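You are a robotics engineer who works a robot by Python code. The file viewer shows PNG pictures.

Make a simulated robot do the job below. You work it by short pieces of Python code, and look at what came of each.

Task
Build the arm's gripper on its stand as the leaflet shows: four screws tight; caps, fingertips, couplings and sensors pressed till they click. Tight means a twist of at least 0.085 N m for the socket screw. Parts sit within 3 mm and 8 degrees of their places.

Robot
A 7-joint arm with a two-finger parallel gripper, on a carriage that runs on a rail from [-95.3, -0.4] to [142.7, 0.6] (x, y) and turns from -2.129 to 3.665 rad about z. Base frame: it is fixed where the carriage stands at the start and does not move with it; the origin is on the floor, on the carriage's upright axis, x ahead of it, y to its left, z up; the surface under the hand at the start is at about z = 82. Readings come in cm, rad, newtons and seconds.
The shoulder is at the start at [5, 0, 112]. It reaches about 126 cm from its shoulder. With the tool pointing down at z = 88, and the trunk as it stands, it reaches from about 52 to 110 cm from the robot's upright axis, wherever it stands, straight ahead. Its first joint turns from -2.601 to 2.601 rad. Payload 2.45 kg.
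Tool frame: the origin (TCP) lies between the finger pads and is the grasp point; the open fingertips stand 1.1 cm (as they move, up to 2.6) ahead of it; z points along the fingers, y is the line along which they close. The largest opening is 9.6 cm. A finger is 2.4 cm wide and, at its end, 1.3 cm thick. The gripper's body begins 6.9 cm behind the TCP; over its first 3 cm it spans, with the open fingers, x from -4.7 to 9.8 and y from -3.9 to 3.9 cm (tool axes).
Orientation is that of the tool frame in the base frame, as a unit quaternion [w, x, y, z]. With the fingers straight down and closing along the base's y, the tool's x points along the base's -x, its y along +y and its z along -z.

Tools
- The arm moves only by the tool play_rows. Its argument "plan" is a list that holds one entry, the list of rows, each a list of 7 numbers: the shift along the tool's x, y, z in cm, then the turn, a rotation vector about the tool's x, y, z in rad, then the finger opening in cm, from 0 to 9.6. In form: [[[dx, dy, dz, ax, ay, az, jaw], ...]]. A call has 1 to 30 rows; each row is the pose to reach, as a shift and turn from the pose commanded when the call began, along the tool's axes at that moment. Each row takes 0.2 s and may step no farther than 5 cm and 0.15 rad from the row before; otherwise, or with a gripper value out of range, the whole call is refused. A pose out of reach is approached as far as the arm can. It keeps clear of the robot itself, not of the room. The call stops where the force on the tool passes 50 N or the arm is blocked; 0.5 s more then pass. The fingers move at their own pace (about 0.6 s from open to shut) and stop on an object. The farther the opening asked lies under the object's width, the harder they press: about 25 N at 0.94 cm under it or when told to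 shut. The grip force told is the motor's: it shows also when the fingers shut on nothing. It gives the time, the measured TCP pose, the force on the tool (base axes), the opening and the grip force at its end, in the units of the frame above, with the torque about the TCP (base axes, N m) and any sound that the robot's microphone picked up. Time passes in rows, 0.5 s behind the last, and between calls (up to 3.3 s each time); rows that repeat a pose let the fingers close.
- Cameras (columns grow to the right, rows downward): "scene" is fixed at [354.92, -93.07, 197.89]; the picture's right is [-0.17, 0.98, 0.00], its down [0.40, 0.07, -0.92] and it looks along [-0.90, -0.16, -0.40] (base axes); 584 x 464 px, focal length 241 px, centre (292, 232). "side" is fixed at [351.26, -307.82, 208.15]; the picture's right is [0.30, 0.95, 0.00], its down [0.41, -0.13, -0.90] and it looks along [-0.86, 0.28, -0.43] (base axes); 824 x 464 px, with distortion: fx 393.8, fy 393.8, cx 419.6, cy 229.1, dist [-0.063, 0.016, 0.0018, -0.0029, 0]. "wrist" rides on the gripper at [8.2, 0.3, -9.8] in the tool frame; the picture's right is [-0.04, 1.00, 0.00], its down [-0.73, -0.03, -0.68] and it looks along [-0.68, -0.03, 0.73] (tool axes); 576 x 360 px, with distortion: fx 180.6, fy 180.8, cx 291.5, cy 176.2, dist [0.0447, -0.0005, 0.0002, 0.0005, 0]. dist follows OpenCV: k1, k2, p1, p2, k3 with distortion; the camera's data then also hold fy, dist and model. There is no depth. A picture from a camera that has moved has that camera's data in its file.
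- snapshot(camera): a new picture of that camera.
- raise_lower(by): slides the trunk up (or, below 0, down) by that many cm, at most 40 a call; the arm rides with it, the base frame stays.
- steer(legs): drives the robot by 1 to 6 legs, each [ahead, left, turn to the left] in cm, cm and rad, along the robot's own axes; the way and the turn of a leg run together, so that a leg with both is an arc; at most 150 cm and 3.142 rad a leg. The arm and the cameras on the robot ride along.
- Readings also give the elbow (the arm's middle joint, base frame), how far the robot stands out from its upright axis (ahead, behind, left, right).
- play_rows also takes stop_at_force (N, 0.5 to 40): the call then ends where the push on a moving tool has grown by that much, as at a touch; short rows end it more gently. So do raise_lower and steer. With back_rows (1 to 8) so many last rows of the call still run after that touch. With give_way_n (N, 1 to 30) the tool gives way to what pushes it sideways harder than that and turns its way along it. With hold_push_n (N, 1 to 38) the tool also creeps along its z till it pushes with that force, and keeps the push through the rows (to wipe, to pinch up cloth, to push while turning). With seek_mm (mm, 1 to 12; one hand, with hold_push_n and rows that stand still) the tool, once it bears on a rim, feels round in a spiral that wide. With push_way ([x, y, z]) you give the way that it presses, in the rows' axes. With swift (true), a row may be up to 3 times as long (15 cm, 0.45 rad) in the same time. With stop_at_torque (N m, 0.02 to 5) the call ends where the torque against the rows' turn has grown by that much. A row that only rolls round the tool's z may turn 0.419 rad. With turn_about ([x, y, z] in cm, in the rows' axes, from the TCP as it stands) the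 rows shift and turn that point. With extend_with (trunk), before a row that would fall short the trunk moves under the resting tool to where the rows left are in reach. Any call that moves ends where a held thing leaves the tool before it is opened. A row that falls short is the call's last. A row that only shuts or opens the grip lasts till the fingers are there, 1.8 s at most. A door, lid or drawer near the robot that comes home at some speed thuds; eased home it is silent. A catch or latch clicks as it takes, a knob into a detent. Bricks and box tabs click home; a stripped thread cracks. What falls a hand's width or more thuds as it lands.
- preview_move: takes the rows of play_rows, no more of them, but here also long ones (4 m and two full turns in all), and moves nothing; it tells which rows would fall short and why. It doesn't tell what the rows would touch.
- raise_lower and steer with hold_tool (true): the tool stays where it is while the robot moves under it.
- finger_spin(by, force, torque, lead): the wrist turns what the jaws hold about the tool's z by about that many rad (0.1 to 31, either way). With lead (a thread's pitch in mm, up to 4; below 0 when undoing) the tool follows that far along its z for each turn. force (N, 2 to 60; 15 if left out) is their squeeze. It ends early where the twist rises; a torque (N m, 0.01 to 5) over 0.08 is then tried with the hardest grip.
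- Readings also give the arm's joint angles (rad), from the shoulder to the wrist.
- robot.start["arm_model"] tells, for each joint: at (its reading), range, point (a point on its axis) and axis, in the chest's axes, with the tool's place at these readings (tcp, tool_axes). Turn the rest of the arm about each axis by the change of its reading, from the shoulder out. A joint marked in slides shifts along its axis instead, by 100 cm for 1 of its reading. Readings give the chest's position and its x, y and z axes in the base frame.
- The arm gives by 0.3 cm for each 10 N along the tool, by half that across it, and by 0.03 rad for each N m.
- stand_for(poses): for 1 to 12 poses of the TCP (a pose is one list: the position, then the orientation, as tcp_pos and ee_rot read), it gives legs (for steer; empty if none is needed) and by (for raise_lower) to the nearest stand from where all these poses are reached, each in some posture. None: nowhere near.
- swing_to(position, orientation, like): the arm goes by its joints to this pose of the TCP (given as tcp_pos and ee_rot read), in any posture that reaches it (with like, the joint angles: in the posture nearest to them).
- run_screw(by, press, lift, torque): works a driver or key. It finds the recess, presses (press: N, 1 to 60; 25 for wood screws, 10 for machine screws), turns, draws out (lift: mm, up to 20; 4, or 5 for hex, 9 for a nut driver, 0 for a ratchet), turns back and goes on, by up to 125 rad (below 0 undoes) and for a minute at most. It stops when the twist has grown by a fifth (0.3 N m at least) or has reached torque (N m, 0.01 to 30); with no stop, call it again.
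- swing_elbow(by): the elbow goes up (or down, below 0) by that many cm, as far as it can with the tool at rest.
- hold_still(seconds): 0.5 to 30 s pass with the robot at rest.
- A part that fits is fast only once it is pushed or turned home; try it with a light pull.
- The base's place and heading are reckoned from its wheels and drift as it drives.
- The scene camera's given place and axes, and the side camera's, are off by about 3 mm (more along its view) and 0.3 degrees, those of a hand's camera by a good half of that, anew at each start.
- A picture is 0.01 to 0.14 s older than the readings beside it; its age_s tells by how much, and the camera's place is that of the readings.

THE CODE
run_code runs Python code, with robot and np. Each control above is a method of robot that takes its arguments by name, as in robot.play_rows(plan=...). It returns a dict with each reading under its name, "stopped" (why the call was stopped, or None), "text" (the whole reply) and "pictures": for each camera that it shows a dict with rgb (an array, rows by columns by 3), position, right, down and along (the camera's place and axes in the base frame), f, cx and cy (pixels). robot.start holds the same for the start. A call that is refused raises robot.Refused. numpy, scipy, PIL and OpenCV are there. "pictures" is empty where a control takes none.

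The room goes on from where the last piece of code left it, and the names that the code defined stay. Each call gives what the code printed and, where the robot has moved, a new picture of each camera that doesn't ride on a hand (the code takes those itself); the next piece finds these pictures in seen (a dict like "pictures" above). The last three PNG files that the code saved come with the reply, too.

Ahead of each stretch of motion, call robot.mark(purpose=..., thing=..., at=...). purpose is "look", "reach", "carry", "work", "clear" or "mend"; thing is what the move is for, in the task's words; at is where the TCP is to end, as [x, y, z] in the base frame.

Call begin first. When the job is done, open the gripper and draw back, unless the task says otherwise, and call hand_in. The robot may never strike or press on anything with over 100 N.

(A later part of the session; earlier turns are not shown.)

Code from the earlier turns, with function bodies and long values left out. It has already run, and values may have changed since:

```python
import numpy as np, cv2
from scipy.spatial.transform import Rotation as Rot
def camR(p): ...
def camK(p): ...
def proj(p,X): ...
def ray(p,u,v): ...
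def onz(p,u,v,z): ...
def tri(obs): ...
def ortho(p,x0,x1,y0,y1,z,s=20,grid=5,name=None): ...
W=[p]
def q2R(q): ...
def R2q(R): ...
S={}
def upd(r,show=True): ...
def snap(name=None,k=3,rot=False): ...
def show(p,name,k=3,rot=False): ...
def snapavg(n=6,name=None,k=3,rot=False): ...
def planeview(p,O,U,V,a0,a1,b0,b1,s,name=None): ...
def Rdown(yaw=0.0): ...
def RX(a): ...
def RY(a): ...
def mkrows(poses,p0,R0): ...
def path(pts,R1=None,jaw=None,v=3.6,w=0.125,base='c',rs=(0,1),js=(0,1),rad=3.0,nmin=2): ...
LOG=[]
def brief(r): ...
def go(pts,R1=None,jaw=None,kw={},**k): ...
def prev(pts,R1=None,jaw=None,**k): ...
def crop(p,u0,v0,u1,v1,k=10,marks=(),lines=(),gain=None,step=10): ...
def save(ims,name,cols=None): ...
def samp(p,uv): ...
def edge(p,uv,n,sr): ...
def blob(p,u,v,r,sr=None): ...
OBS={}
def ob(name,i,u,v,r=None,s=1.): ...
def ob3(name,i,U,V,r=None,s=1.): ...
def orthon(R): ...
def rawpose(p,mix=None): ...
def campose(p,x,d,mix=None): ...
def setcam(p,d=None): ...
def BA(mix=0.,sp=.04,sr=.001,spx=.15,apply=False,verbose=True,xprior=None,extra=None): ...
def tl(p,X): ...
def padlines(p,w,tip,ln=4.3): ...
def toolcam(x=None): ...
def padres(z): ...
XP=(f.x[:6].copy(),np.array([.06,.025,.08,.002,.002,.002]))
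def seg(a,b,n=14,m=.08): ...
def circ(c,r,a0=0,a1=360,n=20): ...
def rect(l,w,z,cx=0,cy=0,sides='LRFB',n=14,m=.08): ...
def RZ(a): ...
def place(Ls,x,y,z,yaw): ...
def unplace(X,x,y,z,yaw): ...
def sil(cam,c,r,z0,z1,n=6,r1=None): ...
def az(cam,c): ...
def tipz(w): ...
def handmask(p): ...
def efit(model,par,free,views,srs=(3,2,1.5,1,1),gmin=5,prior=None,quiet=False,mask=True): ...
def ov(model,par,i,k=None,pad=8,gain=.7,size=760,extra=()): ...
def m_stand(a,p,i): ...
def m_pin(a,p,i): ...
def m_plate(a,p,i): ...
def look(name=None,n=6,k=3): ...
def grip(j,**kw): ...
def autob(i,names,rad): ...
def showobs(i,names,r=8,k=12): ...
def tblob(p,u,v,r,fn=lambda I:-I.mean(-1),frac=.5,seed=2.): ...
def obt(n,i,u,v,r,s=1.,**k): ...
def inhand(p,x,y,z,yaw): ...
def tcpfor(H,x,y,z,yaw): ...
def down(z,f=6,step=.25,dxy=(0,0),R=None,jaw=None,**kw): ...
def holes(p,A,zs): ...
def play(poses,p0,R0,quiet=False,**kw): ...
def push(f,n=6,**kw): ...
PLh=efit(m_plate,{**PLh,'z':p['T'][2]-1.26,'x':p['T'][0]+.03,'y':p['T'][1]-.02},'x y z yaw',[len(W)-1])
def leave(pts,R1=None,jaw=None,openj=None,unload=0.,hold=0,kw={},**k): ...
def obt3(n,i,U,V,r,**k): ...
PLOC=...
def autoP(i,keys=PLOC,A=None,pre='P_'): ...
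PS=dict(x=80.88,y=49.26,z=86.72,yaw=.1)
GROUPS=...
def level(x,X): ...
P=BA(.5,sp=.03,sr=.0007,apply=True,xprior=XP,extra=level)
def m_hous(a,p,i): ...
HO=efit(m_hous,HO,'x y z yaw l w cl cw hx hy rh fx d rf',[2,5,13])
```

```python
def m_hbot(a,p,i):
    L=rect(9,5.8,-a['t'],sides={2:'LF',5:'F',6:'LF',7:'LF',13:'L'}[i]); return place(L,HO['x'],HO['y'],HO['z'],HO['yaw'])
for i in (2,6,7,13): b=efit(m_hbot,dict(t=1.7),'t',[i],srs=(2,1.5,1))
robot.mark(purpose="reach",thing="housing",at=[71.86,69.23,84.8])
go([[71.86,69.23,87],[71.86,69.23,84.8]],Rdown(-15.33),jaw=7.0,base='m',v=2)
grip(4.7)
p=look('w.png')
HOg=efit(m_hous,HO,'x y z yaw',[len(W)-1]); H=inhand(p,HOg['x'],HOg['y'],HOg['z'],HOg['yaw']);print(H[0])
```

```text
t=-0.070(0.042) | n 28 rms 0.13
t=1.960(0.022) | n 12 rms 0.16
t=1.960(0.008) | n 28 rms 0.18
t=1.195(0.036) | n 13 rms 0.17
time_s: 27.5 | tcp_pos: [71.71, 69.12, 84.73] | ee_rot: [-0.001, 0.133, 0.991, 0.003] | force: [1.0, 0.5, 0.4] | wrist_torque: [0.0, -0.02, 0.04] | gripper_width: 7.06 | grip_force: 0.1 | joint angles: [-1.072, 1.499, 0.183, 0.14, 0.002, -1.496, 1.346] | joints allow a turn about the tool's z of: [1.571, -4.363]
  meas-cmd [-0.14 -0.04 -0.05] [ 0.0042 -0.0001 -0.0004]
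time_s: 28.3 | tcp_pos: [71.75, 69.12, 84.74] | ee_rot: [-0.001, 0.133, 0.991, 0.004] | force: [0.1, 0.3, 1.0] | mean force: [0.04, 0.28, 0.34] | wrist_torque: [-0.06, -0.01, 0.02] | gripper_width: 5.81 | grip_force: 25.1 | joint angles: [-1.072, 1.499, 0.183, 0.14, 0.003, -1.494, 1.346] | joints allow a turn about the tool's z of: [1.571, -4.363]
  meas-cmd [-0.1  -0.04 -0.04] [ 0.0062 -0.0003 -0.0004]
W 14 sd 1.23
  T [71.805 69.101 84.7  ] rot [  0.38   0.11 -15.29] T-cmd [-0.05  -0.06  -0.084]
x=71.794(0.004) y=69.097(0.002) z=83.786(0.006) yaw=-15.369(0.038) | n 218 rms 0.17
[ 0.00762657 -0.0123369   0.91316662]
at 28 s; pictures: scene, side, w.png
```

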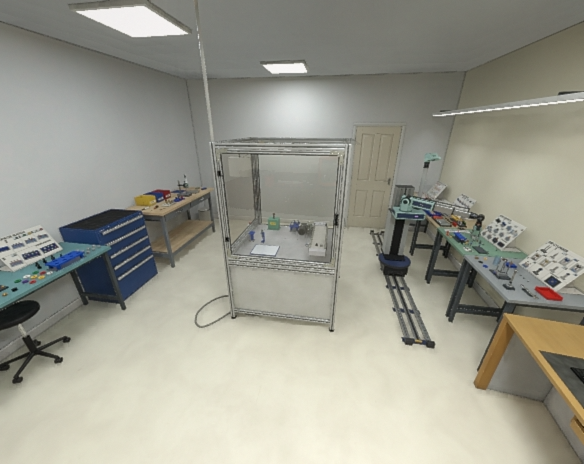

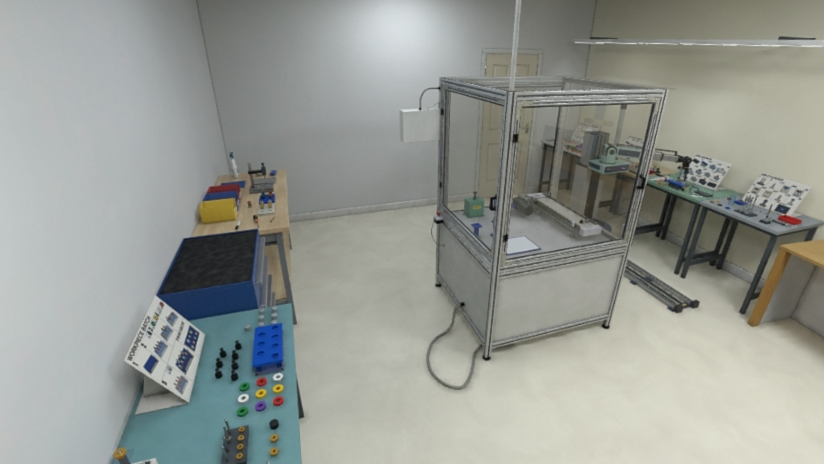

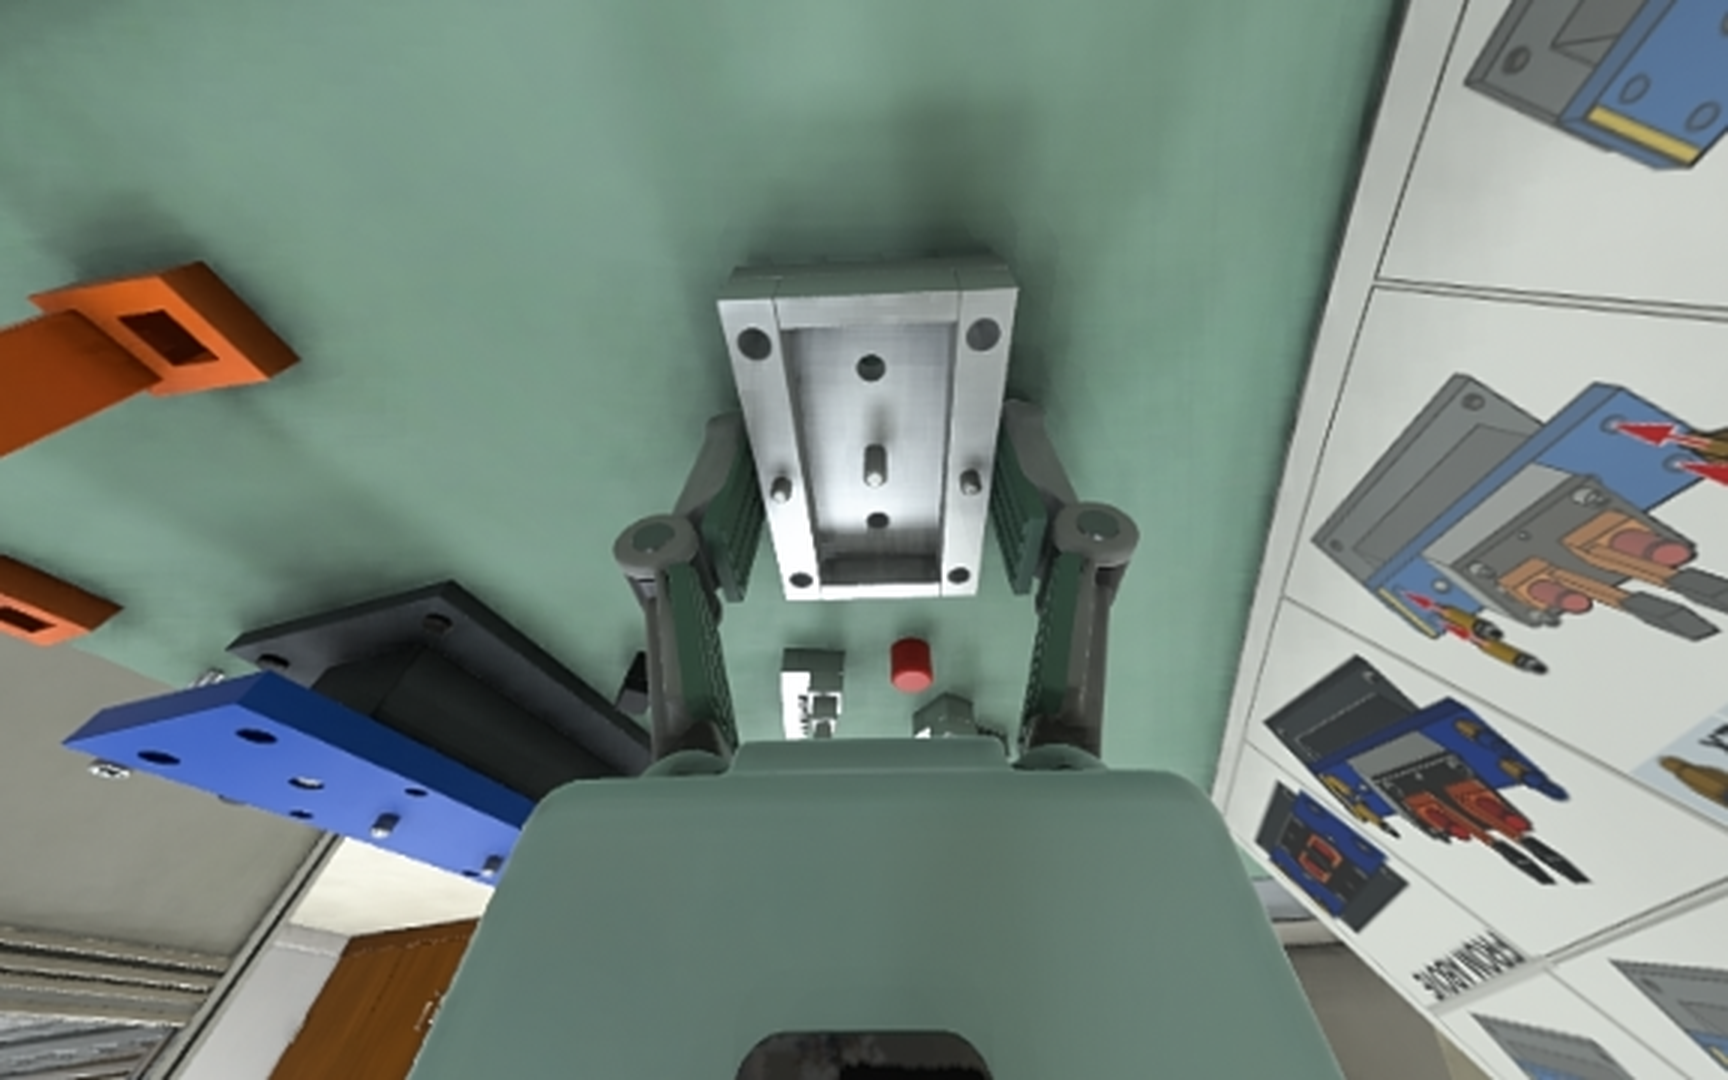

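```python
CH=np.mean([l[4]['chest position'] for l in LOG],0);print(CH,np.std([l[4]['chest position'] for l in LOG],0),np.mean([l[4]['chest axes'][0] for l in LOG],0))
HD=0.0076
def ik(p,R):
    B=RZ(np.degrees(HD)).T; w=B@(p-21.66*R[:,2]-CH)-[5,0,0]; R=B@R
    a=np.arctan2(w[1],w[0]);L=np.linalg.norm(w);e=np.arcsin(w[2]/L);u=w/L
    s=np.array([np.sin(a),-np.cos(a),0]); n=np.cross(s,u)
    z=R[:,2]; q6=-np.arccos(z@u); q5=np.arctan2(-(z@s),-(z@n))
    s2=Rot.from_rotvec(u*q5).apply(s); n2=np.cross(s2,z)
    q7=np.arctan2(-R[:,0]@s2,-R[:,0]@n2)
    return np.array([-a,np.pi/2+e,(L-46)/100,q5,q6,q7])
prevq=None
for cp,cR,p_,R_,r in LOG:
    qc,qm=ik(cp,cR),ik(p_,R_); j=r['joint angles']; qr=np.array([j[0],j[1],j[2]+j[3],j[4],j[5],j[6]])
    print('dq',None if prevq is None else (qc-prevq).round(3),'err',((qm-qc)*1000).round(1),'read-cmd',((qr-qc)*1000).round(1)); prevq=qc
```

```text
[ 29.95272727   0.16454545 111.99818182] [0.0562609  0.04142104 0.05166644] [1.         0.00760909 0.00001818]
dq None err [-1.9 -1.7  0.1 -0.3  2.7  5. ] read-cmd [ 0.2 -1.5  0.   3.   5.5  2.7]
dq [ 0.286 -0.002  0.168  0.176 -0.215 -0.272] err [-0.2  1.4  1.  -1.2 -0.4  6.2] read-cmd [ 0.6  1.6 -0.1 -0.6  0.5  5.9]
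dq [-0.085  0.161 -0.194 -0.943 -0.78   0.486] err [-2.7  0.9 -0.5 -3.   1.7  0.4] read-cmd [-3.6  1.2 -0.6 -3.   0.8  1. ]
dq [-0.275 -0.068 -0.183 -0.     0.068  0.275] err [ 0.6 -1.3 -0.5 -3.6  3.  -2.6] read-cmd [ 0.4 -2.6 -0.5 -3.   3.6 -1. ]
dq [-0.014 -0.109  0.007  0.003  0.107  0.049] err [ 3.   2.2  0.2  1.3 -4.5 -4.6] read-cmd [ 2.2 -1.3 -0.4 -0.4 -1.7 -3. ]
dq [ 0.33   0.08   0.15  -0.001 -0.081 -0.368] err [ 2.4 -2.1 -0.1  3.7  3.1  1.8] read-cmd [-0.  -1.9  0.1  0.9  2.5  3.8]
dq [ 0.001 -0.005 -0.     0.005  0.004 -0.002] err [0. 0. 0. 0. 0. 0.] read-cmd [-0.6 -1.1  0.6 -0.2  1.1  0.1]
dq [-0.001 -0.019  0.001 -0.005  0.02   0.003] err [-0.8  5.3 -0.8 -0.6 -3.1  1.2] read-cmd [-1.8  8.2  1.8  0.9 -7.6 -0.4]
dq [-0.     0.051 -0.    -0.    -0.051  0.   ] err [ 1.6  0.2 -1.  -0.6  2.1 -1.3] read-cmd [ 0.2  0.4 -1.8  0.9  1.2 -2.5]
dq [-0.262 -0.014  0.11  -0.002  0.018  0.53 ] err [-1.2 -0.4  0.7 -1.9  1.1  2.8] read-cmd [-2.7  0.5  2.3 -2.  -2.5  3.8]
dq [ 0.001 -0.067  0.001  0.002  0.068 -0.   ] err [-0.9 -0.9 -1.8  1.9  4.6  1.1] read-cmd [-0.7 -0.9 -0.8 -0.   2.7  0.9]
at 28 s; pictures: none, as the robot has not moved
```

```python
C0=np.array([80.885,49.255]);Y0=0.1;ZT=81.8
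H=(H[0],Rdown(0).T@RZ(-.05))
t,R=tcpfor(H,*C0,89.95,Y0);print(t)
robot.mark(purpose="carry",thing="housing",at=[80.9,49.25,89.7])
go([[71.85,69.0,89.5],[t[0]-1,t[1]+3,92.6],[t[0],t[1],92.0],t],R,rs=(.2,.8),v=3,rad=3)
p=look('w.png');i=len(W)-1
HOh=efit(m_hous,{**HO,'x':p['T'][0],'y':p['T'][1],'z':p['T'][2]-.91,'yaw':0},'x y z yaw',[i])
def m_plvis(a,p,i):
    L=[circ([sx*8,sy*1.7,0],.42) for sx in a.get('ends',(-1,1)) for sy in(-1,1)]+[circ([-5.3,0,0],.425)]*a.get('pin',1)
    L+=[seg([-9,sy*2.895,0],[-5,sy*2.895,0]) for sy in(-1,1)]
    return place(L,a['x'],a['y'],a['z'],a['yaw'])
PV=efit(m_plvis,dict(x=C0[0],y=C0[1],z=86.76,yaw=Y0,ends=(-1,)),'x y z yaw',[i],prior=dict(yaw=.1,z=.05))
```

```text
[80.89259425 49.26735683 90.86316662]
time_s: 31.2 | tcp_pos: [80.96, 49.43, 90.87] | ee_rot: [0.002, -0.001, 1.0, -0.002] | force: [-0.6, 0.8, -1.7] | wrist_torque: [-0.02, -0.01, -0.03] | gripper_width: 5.81 | grip_force: 25.1 | joint angles: [-0.813, 1.58, 0.126, 0.086, -0.003, -1.578, 0.82] | joints allow a turn about the tool's z of: [2.094, -3.84]
  meas-cmd [0.07 0.16 0.01] [-0.004  -0.004  -0.0006]
W 15 sd 5.33
  T [80.92  49.347 90.862] rot [-0.16 -0.23  0.09] T-cmd [ 0.027  0.08  -0.002]
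x=80.894(0.004) y=49.326(0.002) z=89.986(0.006) yaw=0.083(0.039) | n 218 rms 0.18
x=80.994(0.003) y=49.264(0.009) z=86.791(0.013) yaw=0.134(0.068) | n 78 rms 0.19
at 31 s; pictures: scene, side, w.png
```

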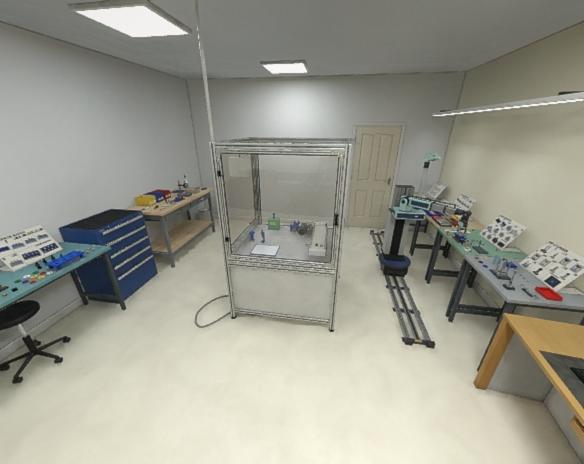

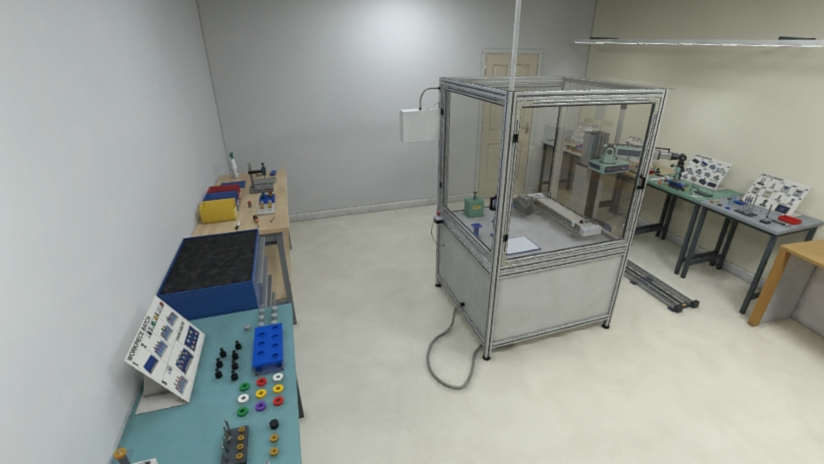

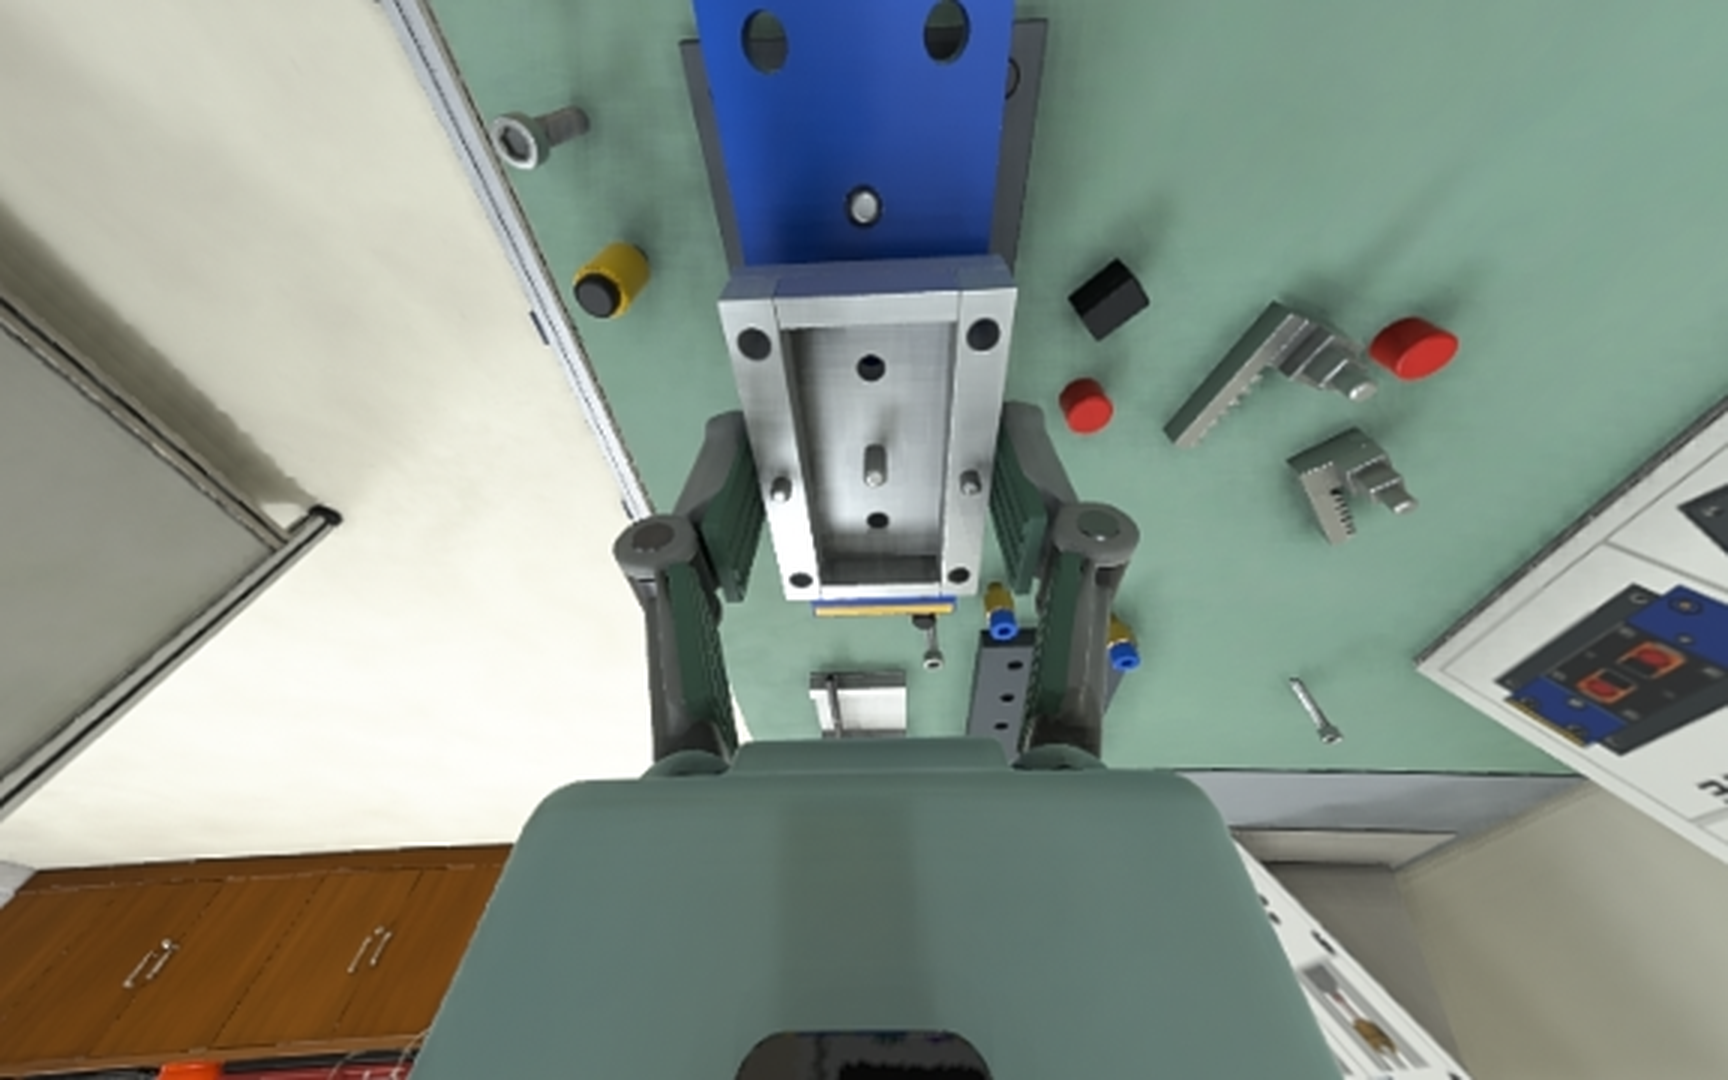

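```python
ims=[]
for i in (11,12,13,14,15):
    im=ortho(W[i],70,92,52,74,82.9,s=24); cv2.putText(im,'W%d'%i,(200,500),0,1,(255,255,255),2); ims.append(im)
save(ims,'a.png',cols=3)
for l in LOG[-5:]: print({k:v for k,v in l[4].items() if k not in ('text','pictures','chest axes','elbow','stands out','joint angles')}.keys())
```

```text
dict_keys(['stopped', 'time_s', 'tcp_pos', 'ee_rot', 'force', 'mean force', 'wrist_torque', 'gripper_width', 'grip_force', "joints allow a turn about the tool's z of", 'trunk travel left (down, up)', 'robot x, y, heading', 'chest position'])
dict_keys(['stopped', 'time_s', 'tcp_pos', 'ee_rot', 'force', 'wrist_torque', 'gripper_width', 'grip_force', "joints allow a turn about the tool's z of", 'trunk travel left (down, up)', 'robot x, y, heading', 'chest position'])
dict_keys(['stopped', 'time_s', 'tcp_pos', 'ee_rot', 'force', 'wrist_torque', 'gripper_width', 'grip_force', "joints allow a turn about the tool's z of", 'trunk travel left (down, up)', 'robot x, y, heading', 'chest position'])
dict_keys(['stopped', 'time_s', 'tcp_pos', 'ee_rot', 'force', 'wrist_torque', 'gripper_width', 'grip_force', "joints allow a turn about the tool's z of", 'trunk travel left (down, up)', 'robot x, y, heading', 'chest position'])
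dict_keys(['stopped', 'time_s', 'tcp_pos', 'ee_rot', 'force', 'wrist_torque', 'gripper_width', 'grip_force', "joints allow a turn about the tool's z of", 'trunk travel left (down, up)', 'robot x, y, heading', 'chest position'])
at 31 s; pictures: a.png
```

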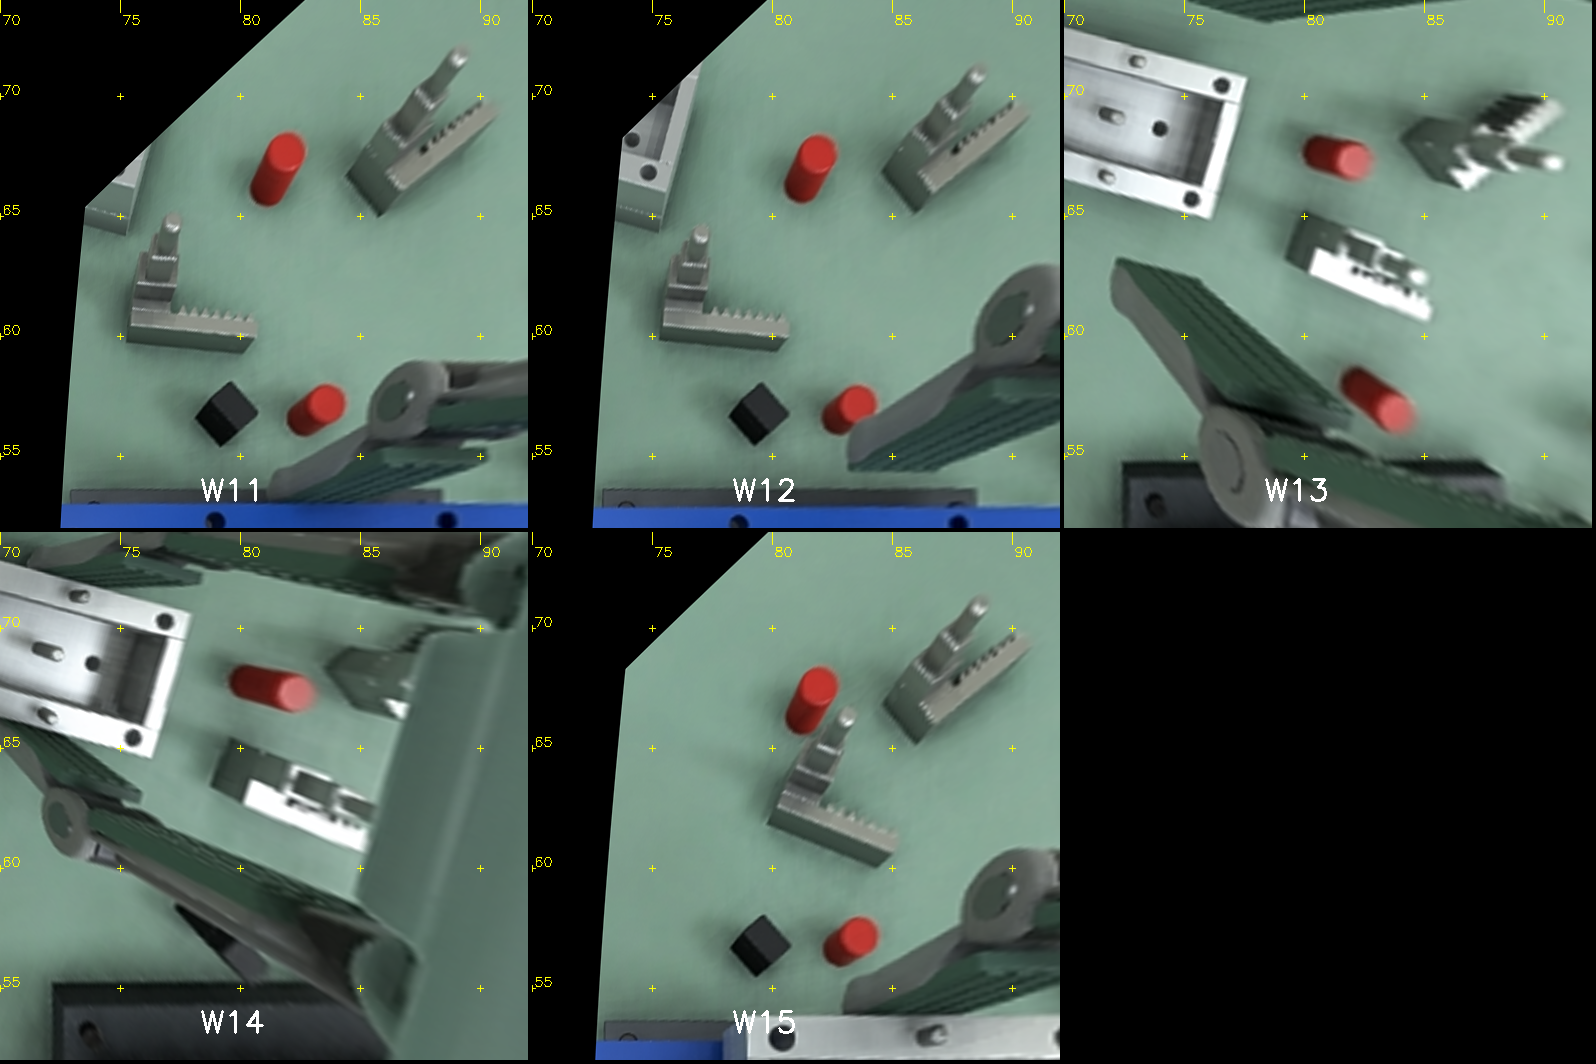

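```python
def press(f,dxy=(0,0),dz=0,n=8,dyaw=0,**kw):
    p0,R0=S['cp'].copy(),S['cR'].copy(); q=p0+[dxy[0],dxy[1],0]; R=RZ(dyaw)@R0
    return play([(q+[0,0,-dz*min(1,(k+1)/3)],R,S['jaw']) for k in range(n)],p0,R0,hold_push_n=f,**kw)
robot.mark(purpose="carry",thing="housing",at=[80.95,49.27,89.7])
r=press(10,(.075,-.06),n=9)
p=look('w.png');i=len(W)-1
HOh=efit(m_hous,{**HO,'x':p['T'][0],'y':p['T'][1],'z':p['T'][2]-.91,'yaw':0},'x y z yaw',[i])
PV=efit(m_plvis,dict(x=C0[0],y=C0[1],z=86.76,yaw=Y0,ends=(-1,)),'x y z yaw',[i],prior=dict(yaw=.1,z=.05))
```

```text
time_s: 33.2 | tcp_pos: [80.93, 49.44, 89.69] | ee_rot: [-0.001, -0.001, 1.0, 0.003] | force: [-0.4, 0.4, 7.7] | mean force: [0.33, -0.21, 3.56] | wrist_torque: [0.01, 0.02, -0.05] | gripper_width: 5.81 | grip_force: 24.7 | joint angles: [-0.81, 1.56, 0.126, 0.086, 0.003, -1.559, 0.817] | joints allow a turn about the tool's z of: [2.094, -3.84]
  meas-cmd [-0.04  0.23  0.3 ] [ 0.006   0.002  -0.0006]
W 16 sd 4.11
  T [80.903 49.354 89.718] rot [0.29 0.07 0.08] T-cmd [-0.064  0.147  0.328]
x=80.893(0.004) y=49.343(0.002) z=88.809(0.006) yaw=0.016(0.038) | n 218 rms 0.16
x=80.919(0.003) y=49.357(0.008) z=86.851(0.011) yaw=0.151(0.063) | n 77 rms 0.20
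at 33 s; pictures: scene, side, w.png
```

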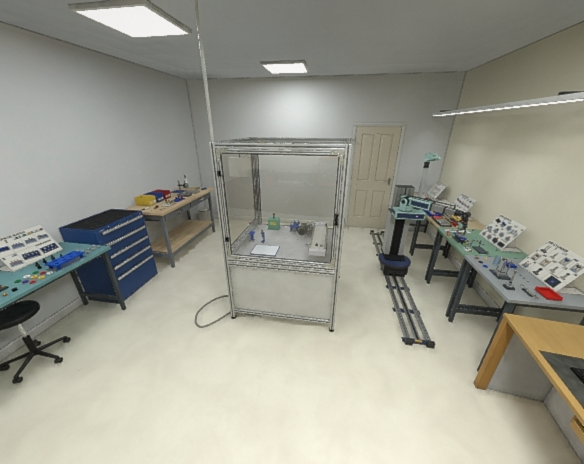

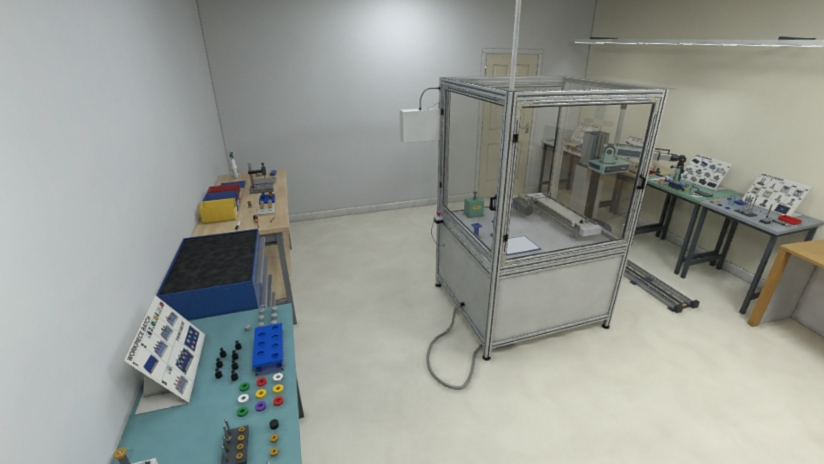

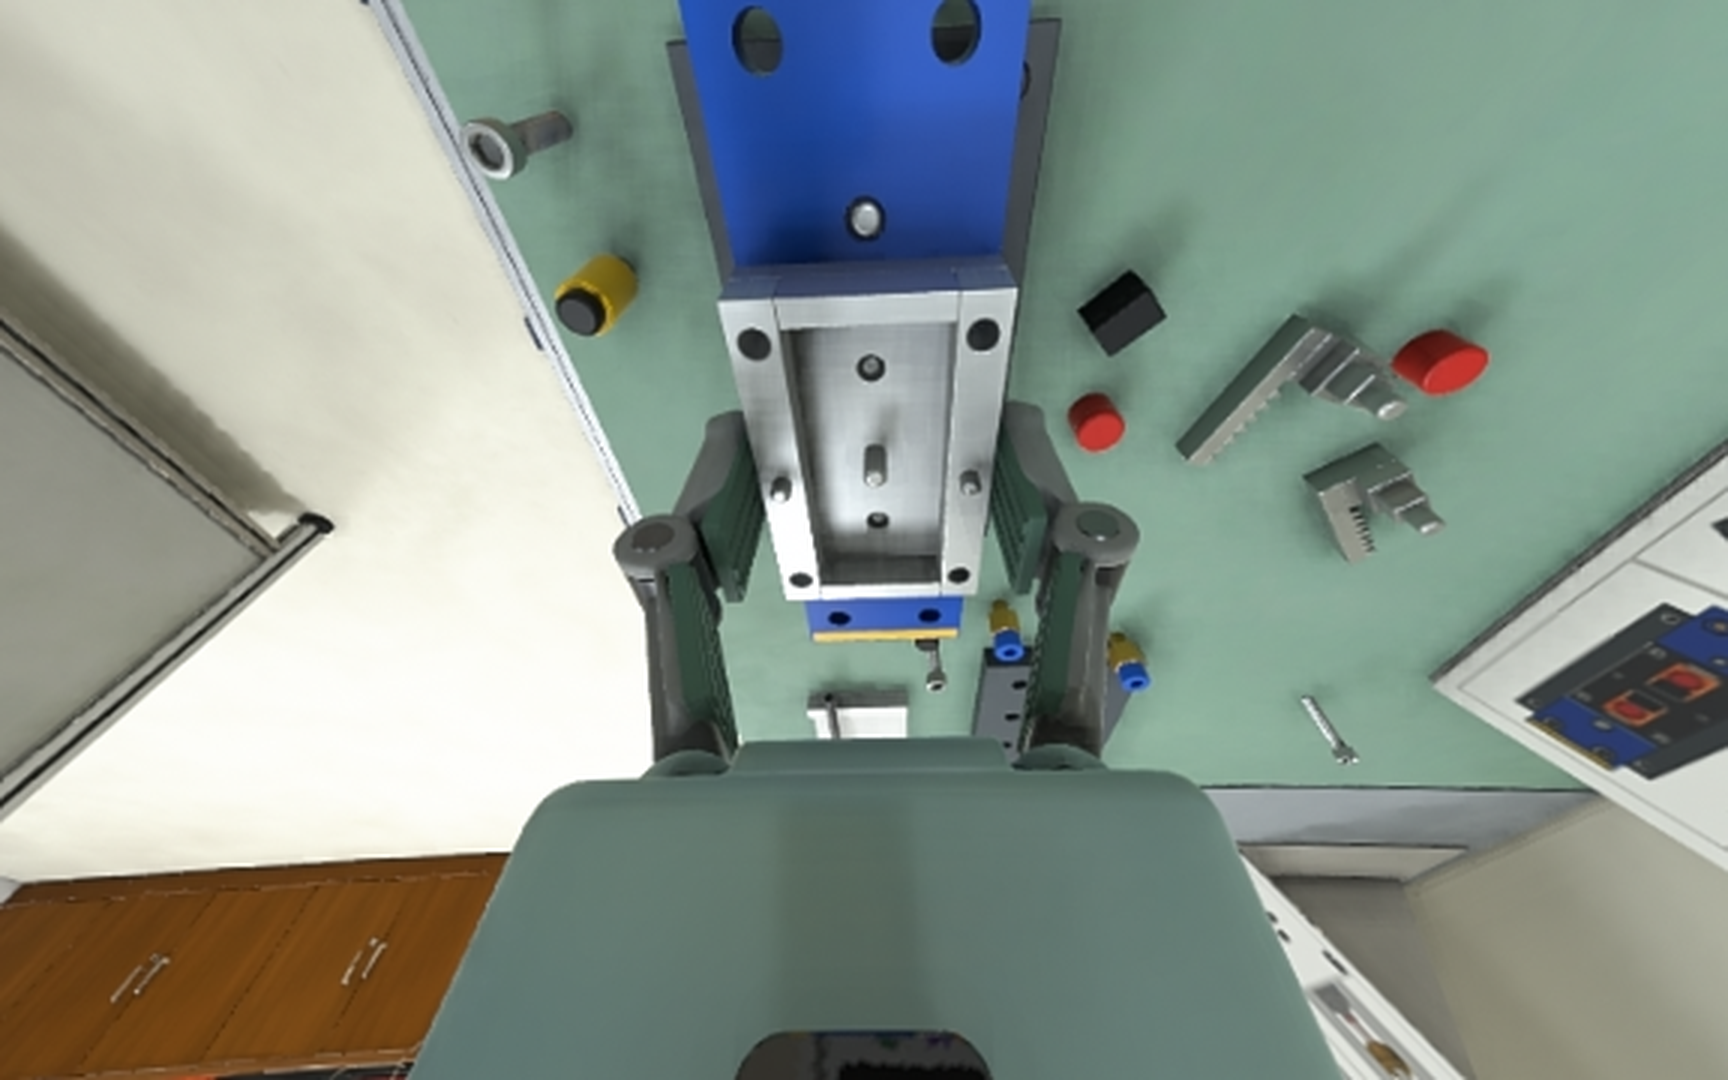

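```python
save([crop(W[11],400,40,525,135,12,gain=.8)],'a.png')
save([crop(W[5],335,35,400,105,11,gain=.8),crop(W[2],283,100,313,142,18,gain=.8)],'b.png')
save([ortho(W[11],74,82,58,66,ZT+1.1,s=90,grid=1),ortho(W[5],74,82,58,66,ZT+1.1,s=90,grid=1)],'c.png')
```

```text
at 33 s; pictures: a.png, b.png, c.png
```

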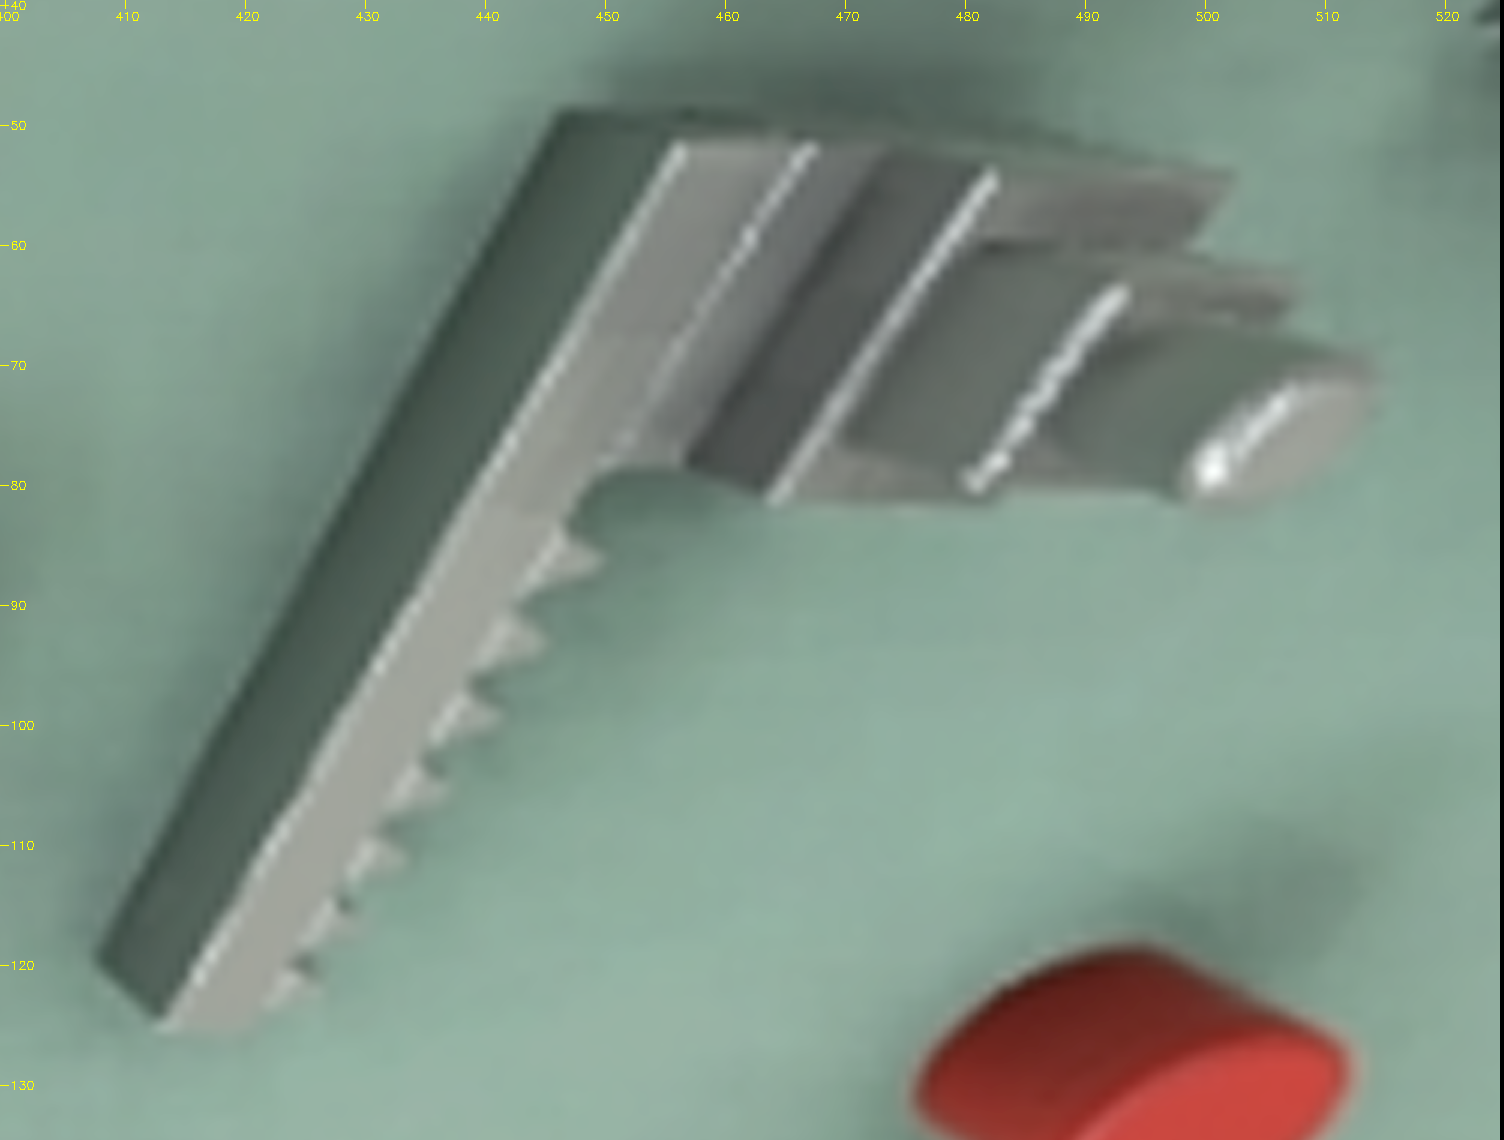

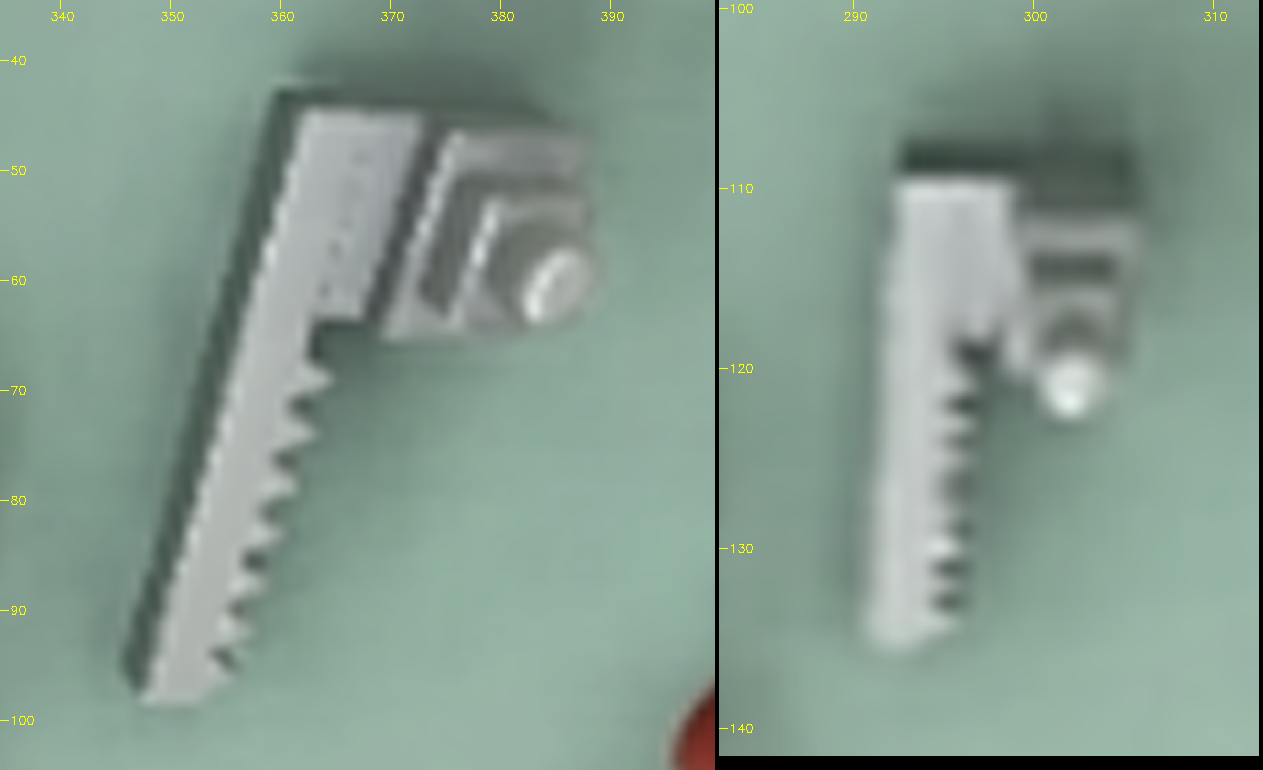

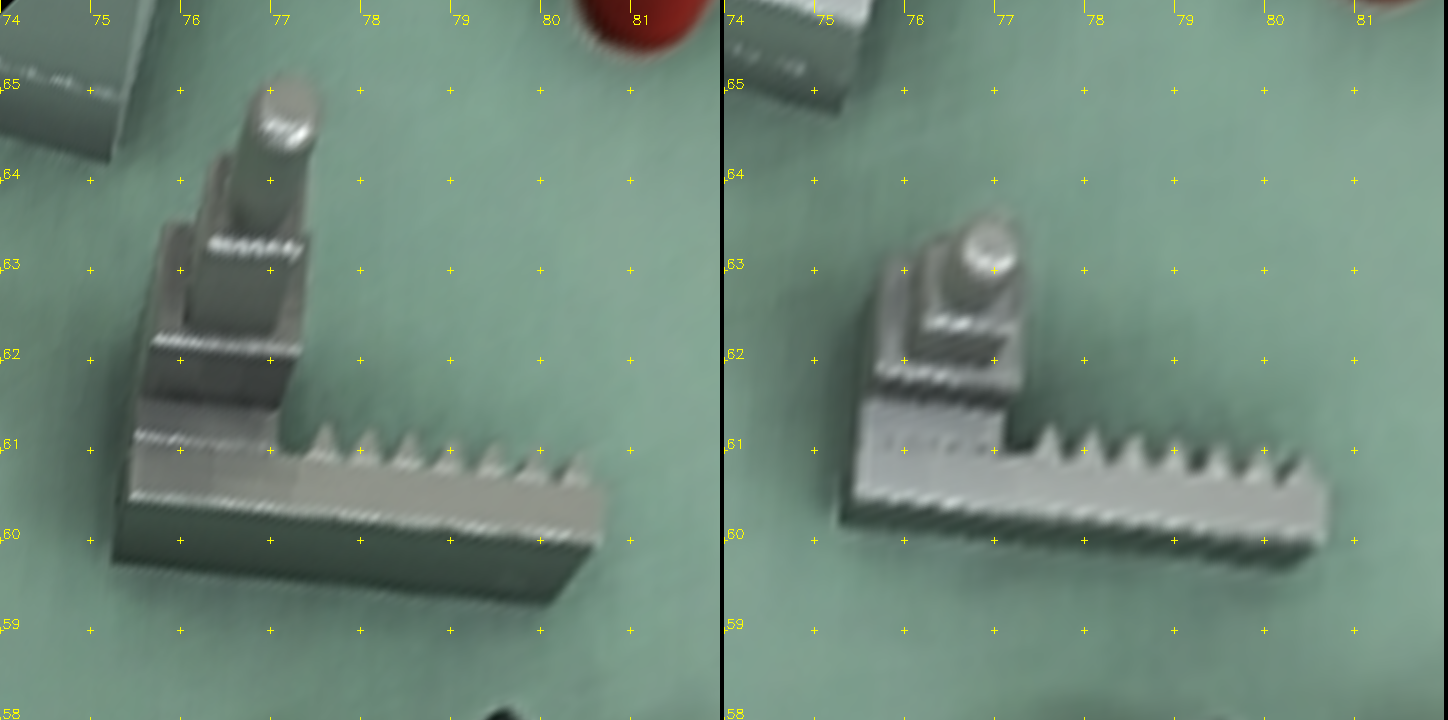

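```python
g=onz(W[0],1165/3-.33,358/3-.33,82.7);print(g)
robot.mark(purpose="clear",thing="housing",at=[80.9,49.3,93])
leave([[80.95,49.22,93.0]],openj=7.0,unload=.25)
p=look();i=len(W)-1
HS=efit(m_hous,{**HO,'x':C0[0],'y':C0[1],'z':88.78,'yaw':0.1},'x y z yaw',[i])
robot.mark(purpose="reach",thing="gear",at=[g[0],g[1],84.8])
go([[76,53,94.5],[g[0]+4,g[1]-3,93],[g[0],g[1],87.5]],Rdown(90),jaw=4.0,rad=5,rs=(0,.9),w=.14)
p=look('w.png')
```

```text
[48.86349104 77.84855703 82.7       ]
time_s: 34.8 | tcp_pos: [80.75, 49.13, 93.05] | ee_rot: [0.0, 0.0, 1.0, 0.0] | force: [-0.4, 0.3, 0.0] | wrist_torque: [0.0, -0.01, 0.0] | gripper_width: 6.97 | grip_force: 0.0 | joint angles: [-0.812, 1.611, 0.126, 0.086, 0.0, -1.611, 0.819] | joints allow a turn about the tool's z of: [2.094, -3.84]
  meas-cmd [-0.2  -0.09  0.05] [ 0.      0.     -0.0026]
W 17 sd 1.81
  T [80.678 49.102 92.994] rot [-0.02  0.04  0.04] T-cmd [-0.272 -0.118 -0.006]
x=80.900(0.005) y=49.207(0.002) z=88.850(0.009) yaw=0.001(0.042) | n 232 rms 0.16
time_s: 39.1 | tcp_pos: [48.81, 77.83, 87.31] | ee_rot: [-0.001, -0.707, 0.707, 0.002] | force: [-0.8, 0.0, 0.3] | wrist_torque: [-0.05, 0.01, -0.01] | gripper_width: 3.99 | grip_force: 0.0 | joint angles: [-1.386, 1.534, 0.182, 0.147, 0.005, -1.532, -0.178] | joints allow a turn about the tool's z of: [3.142, -2.793]
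  meas-cmd [-0.05 -0.02 -0.19] [ 0.0014  0.0042 -0.    ]
W 18 sd 4.31
  T [48.816 77.758 87.307] rot [ 0.2   0.11 90.01] T-cmd [-0.047 -0.09  -0.193]
at 39 s; pictures: scene, side, w.png
```

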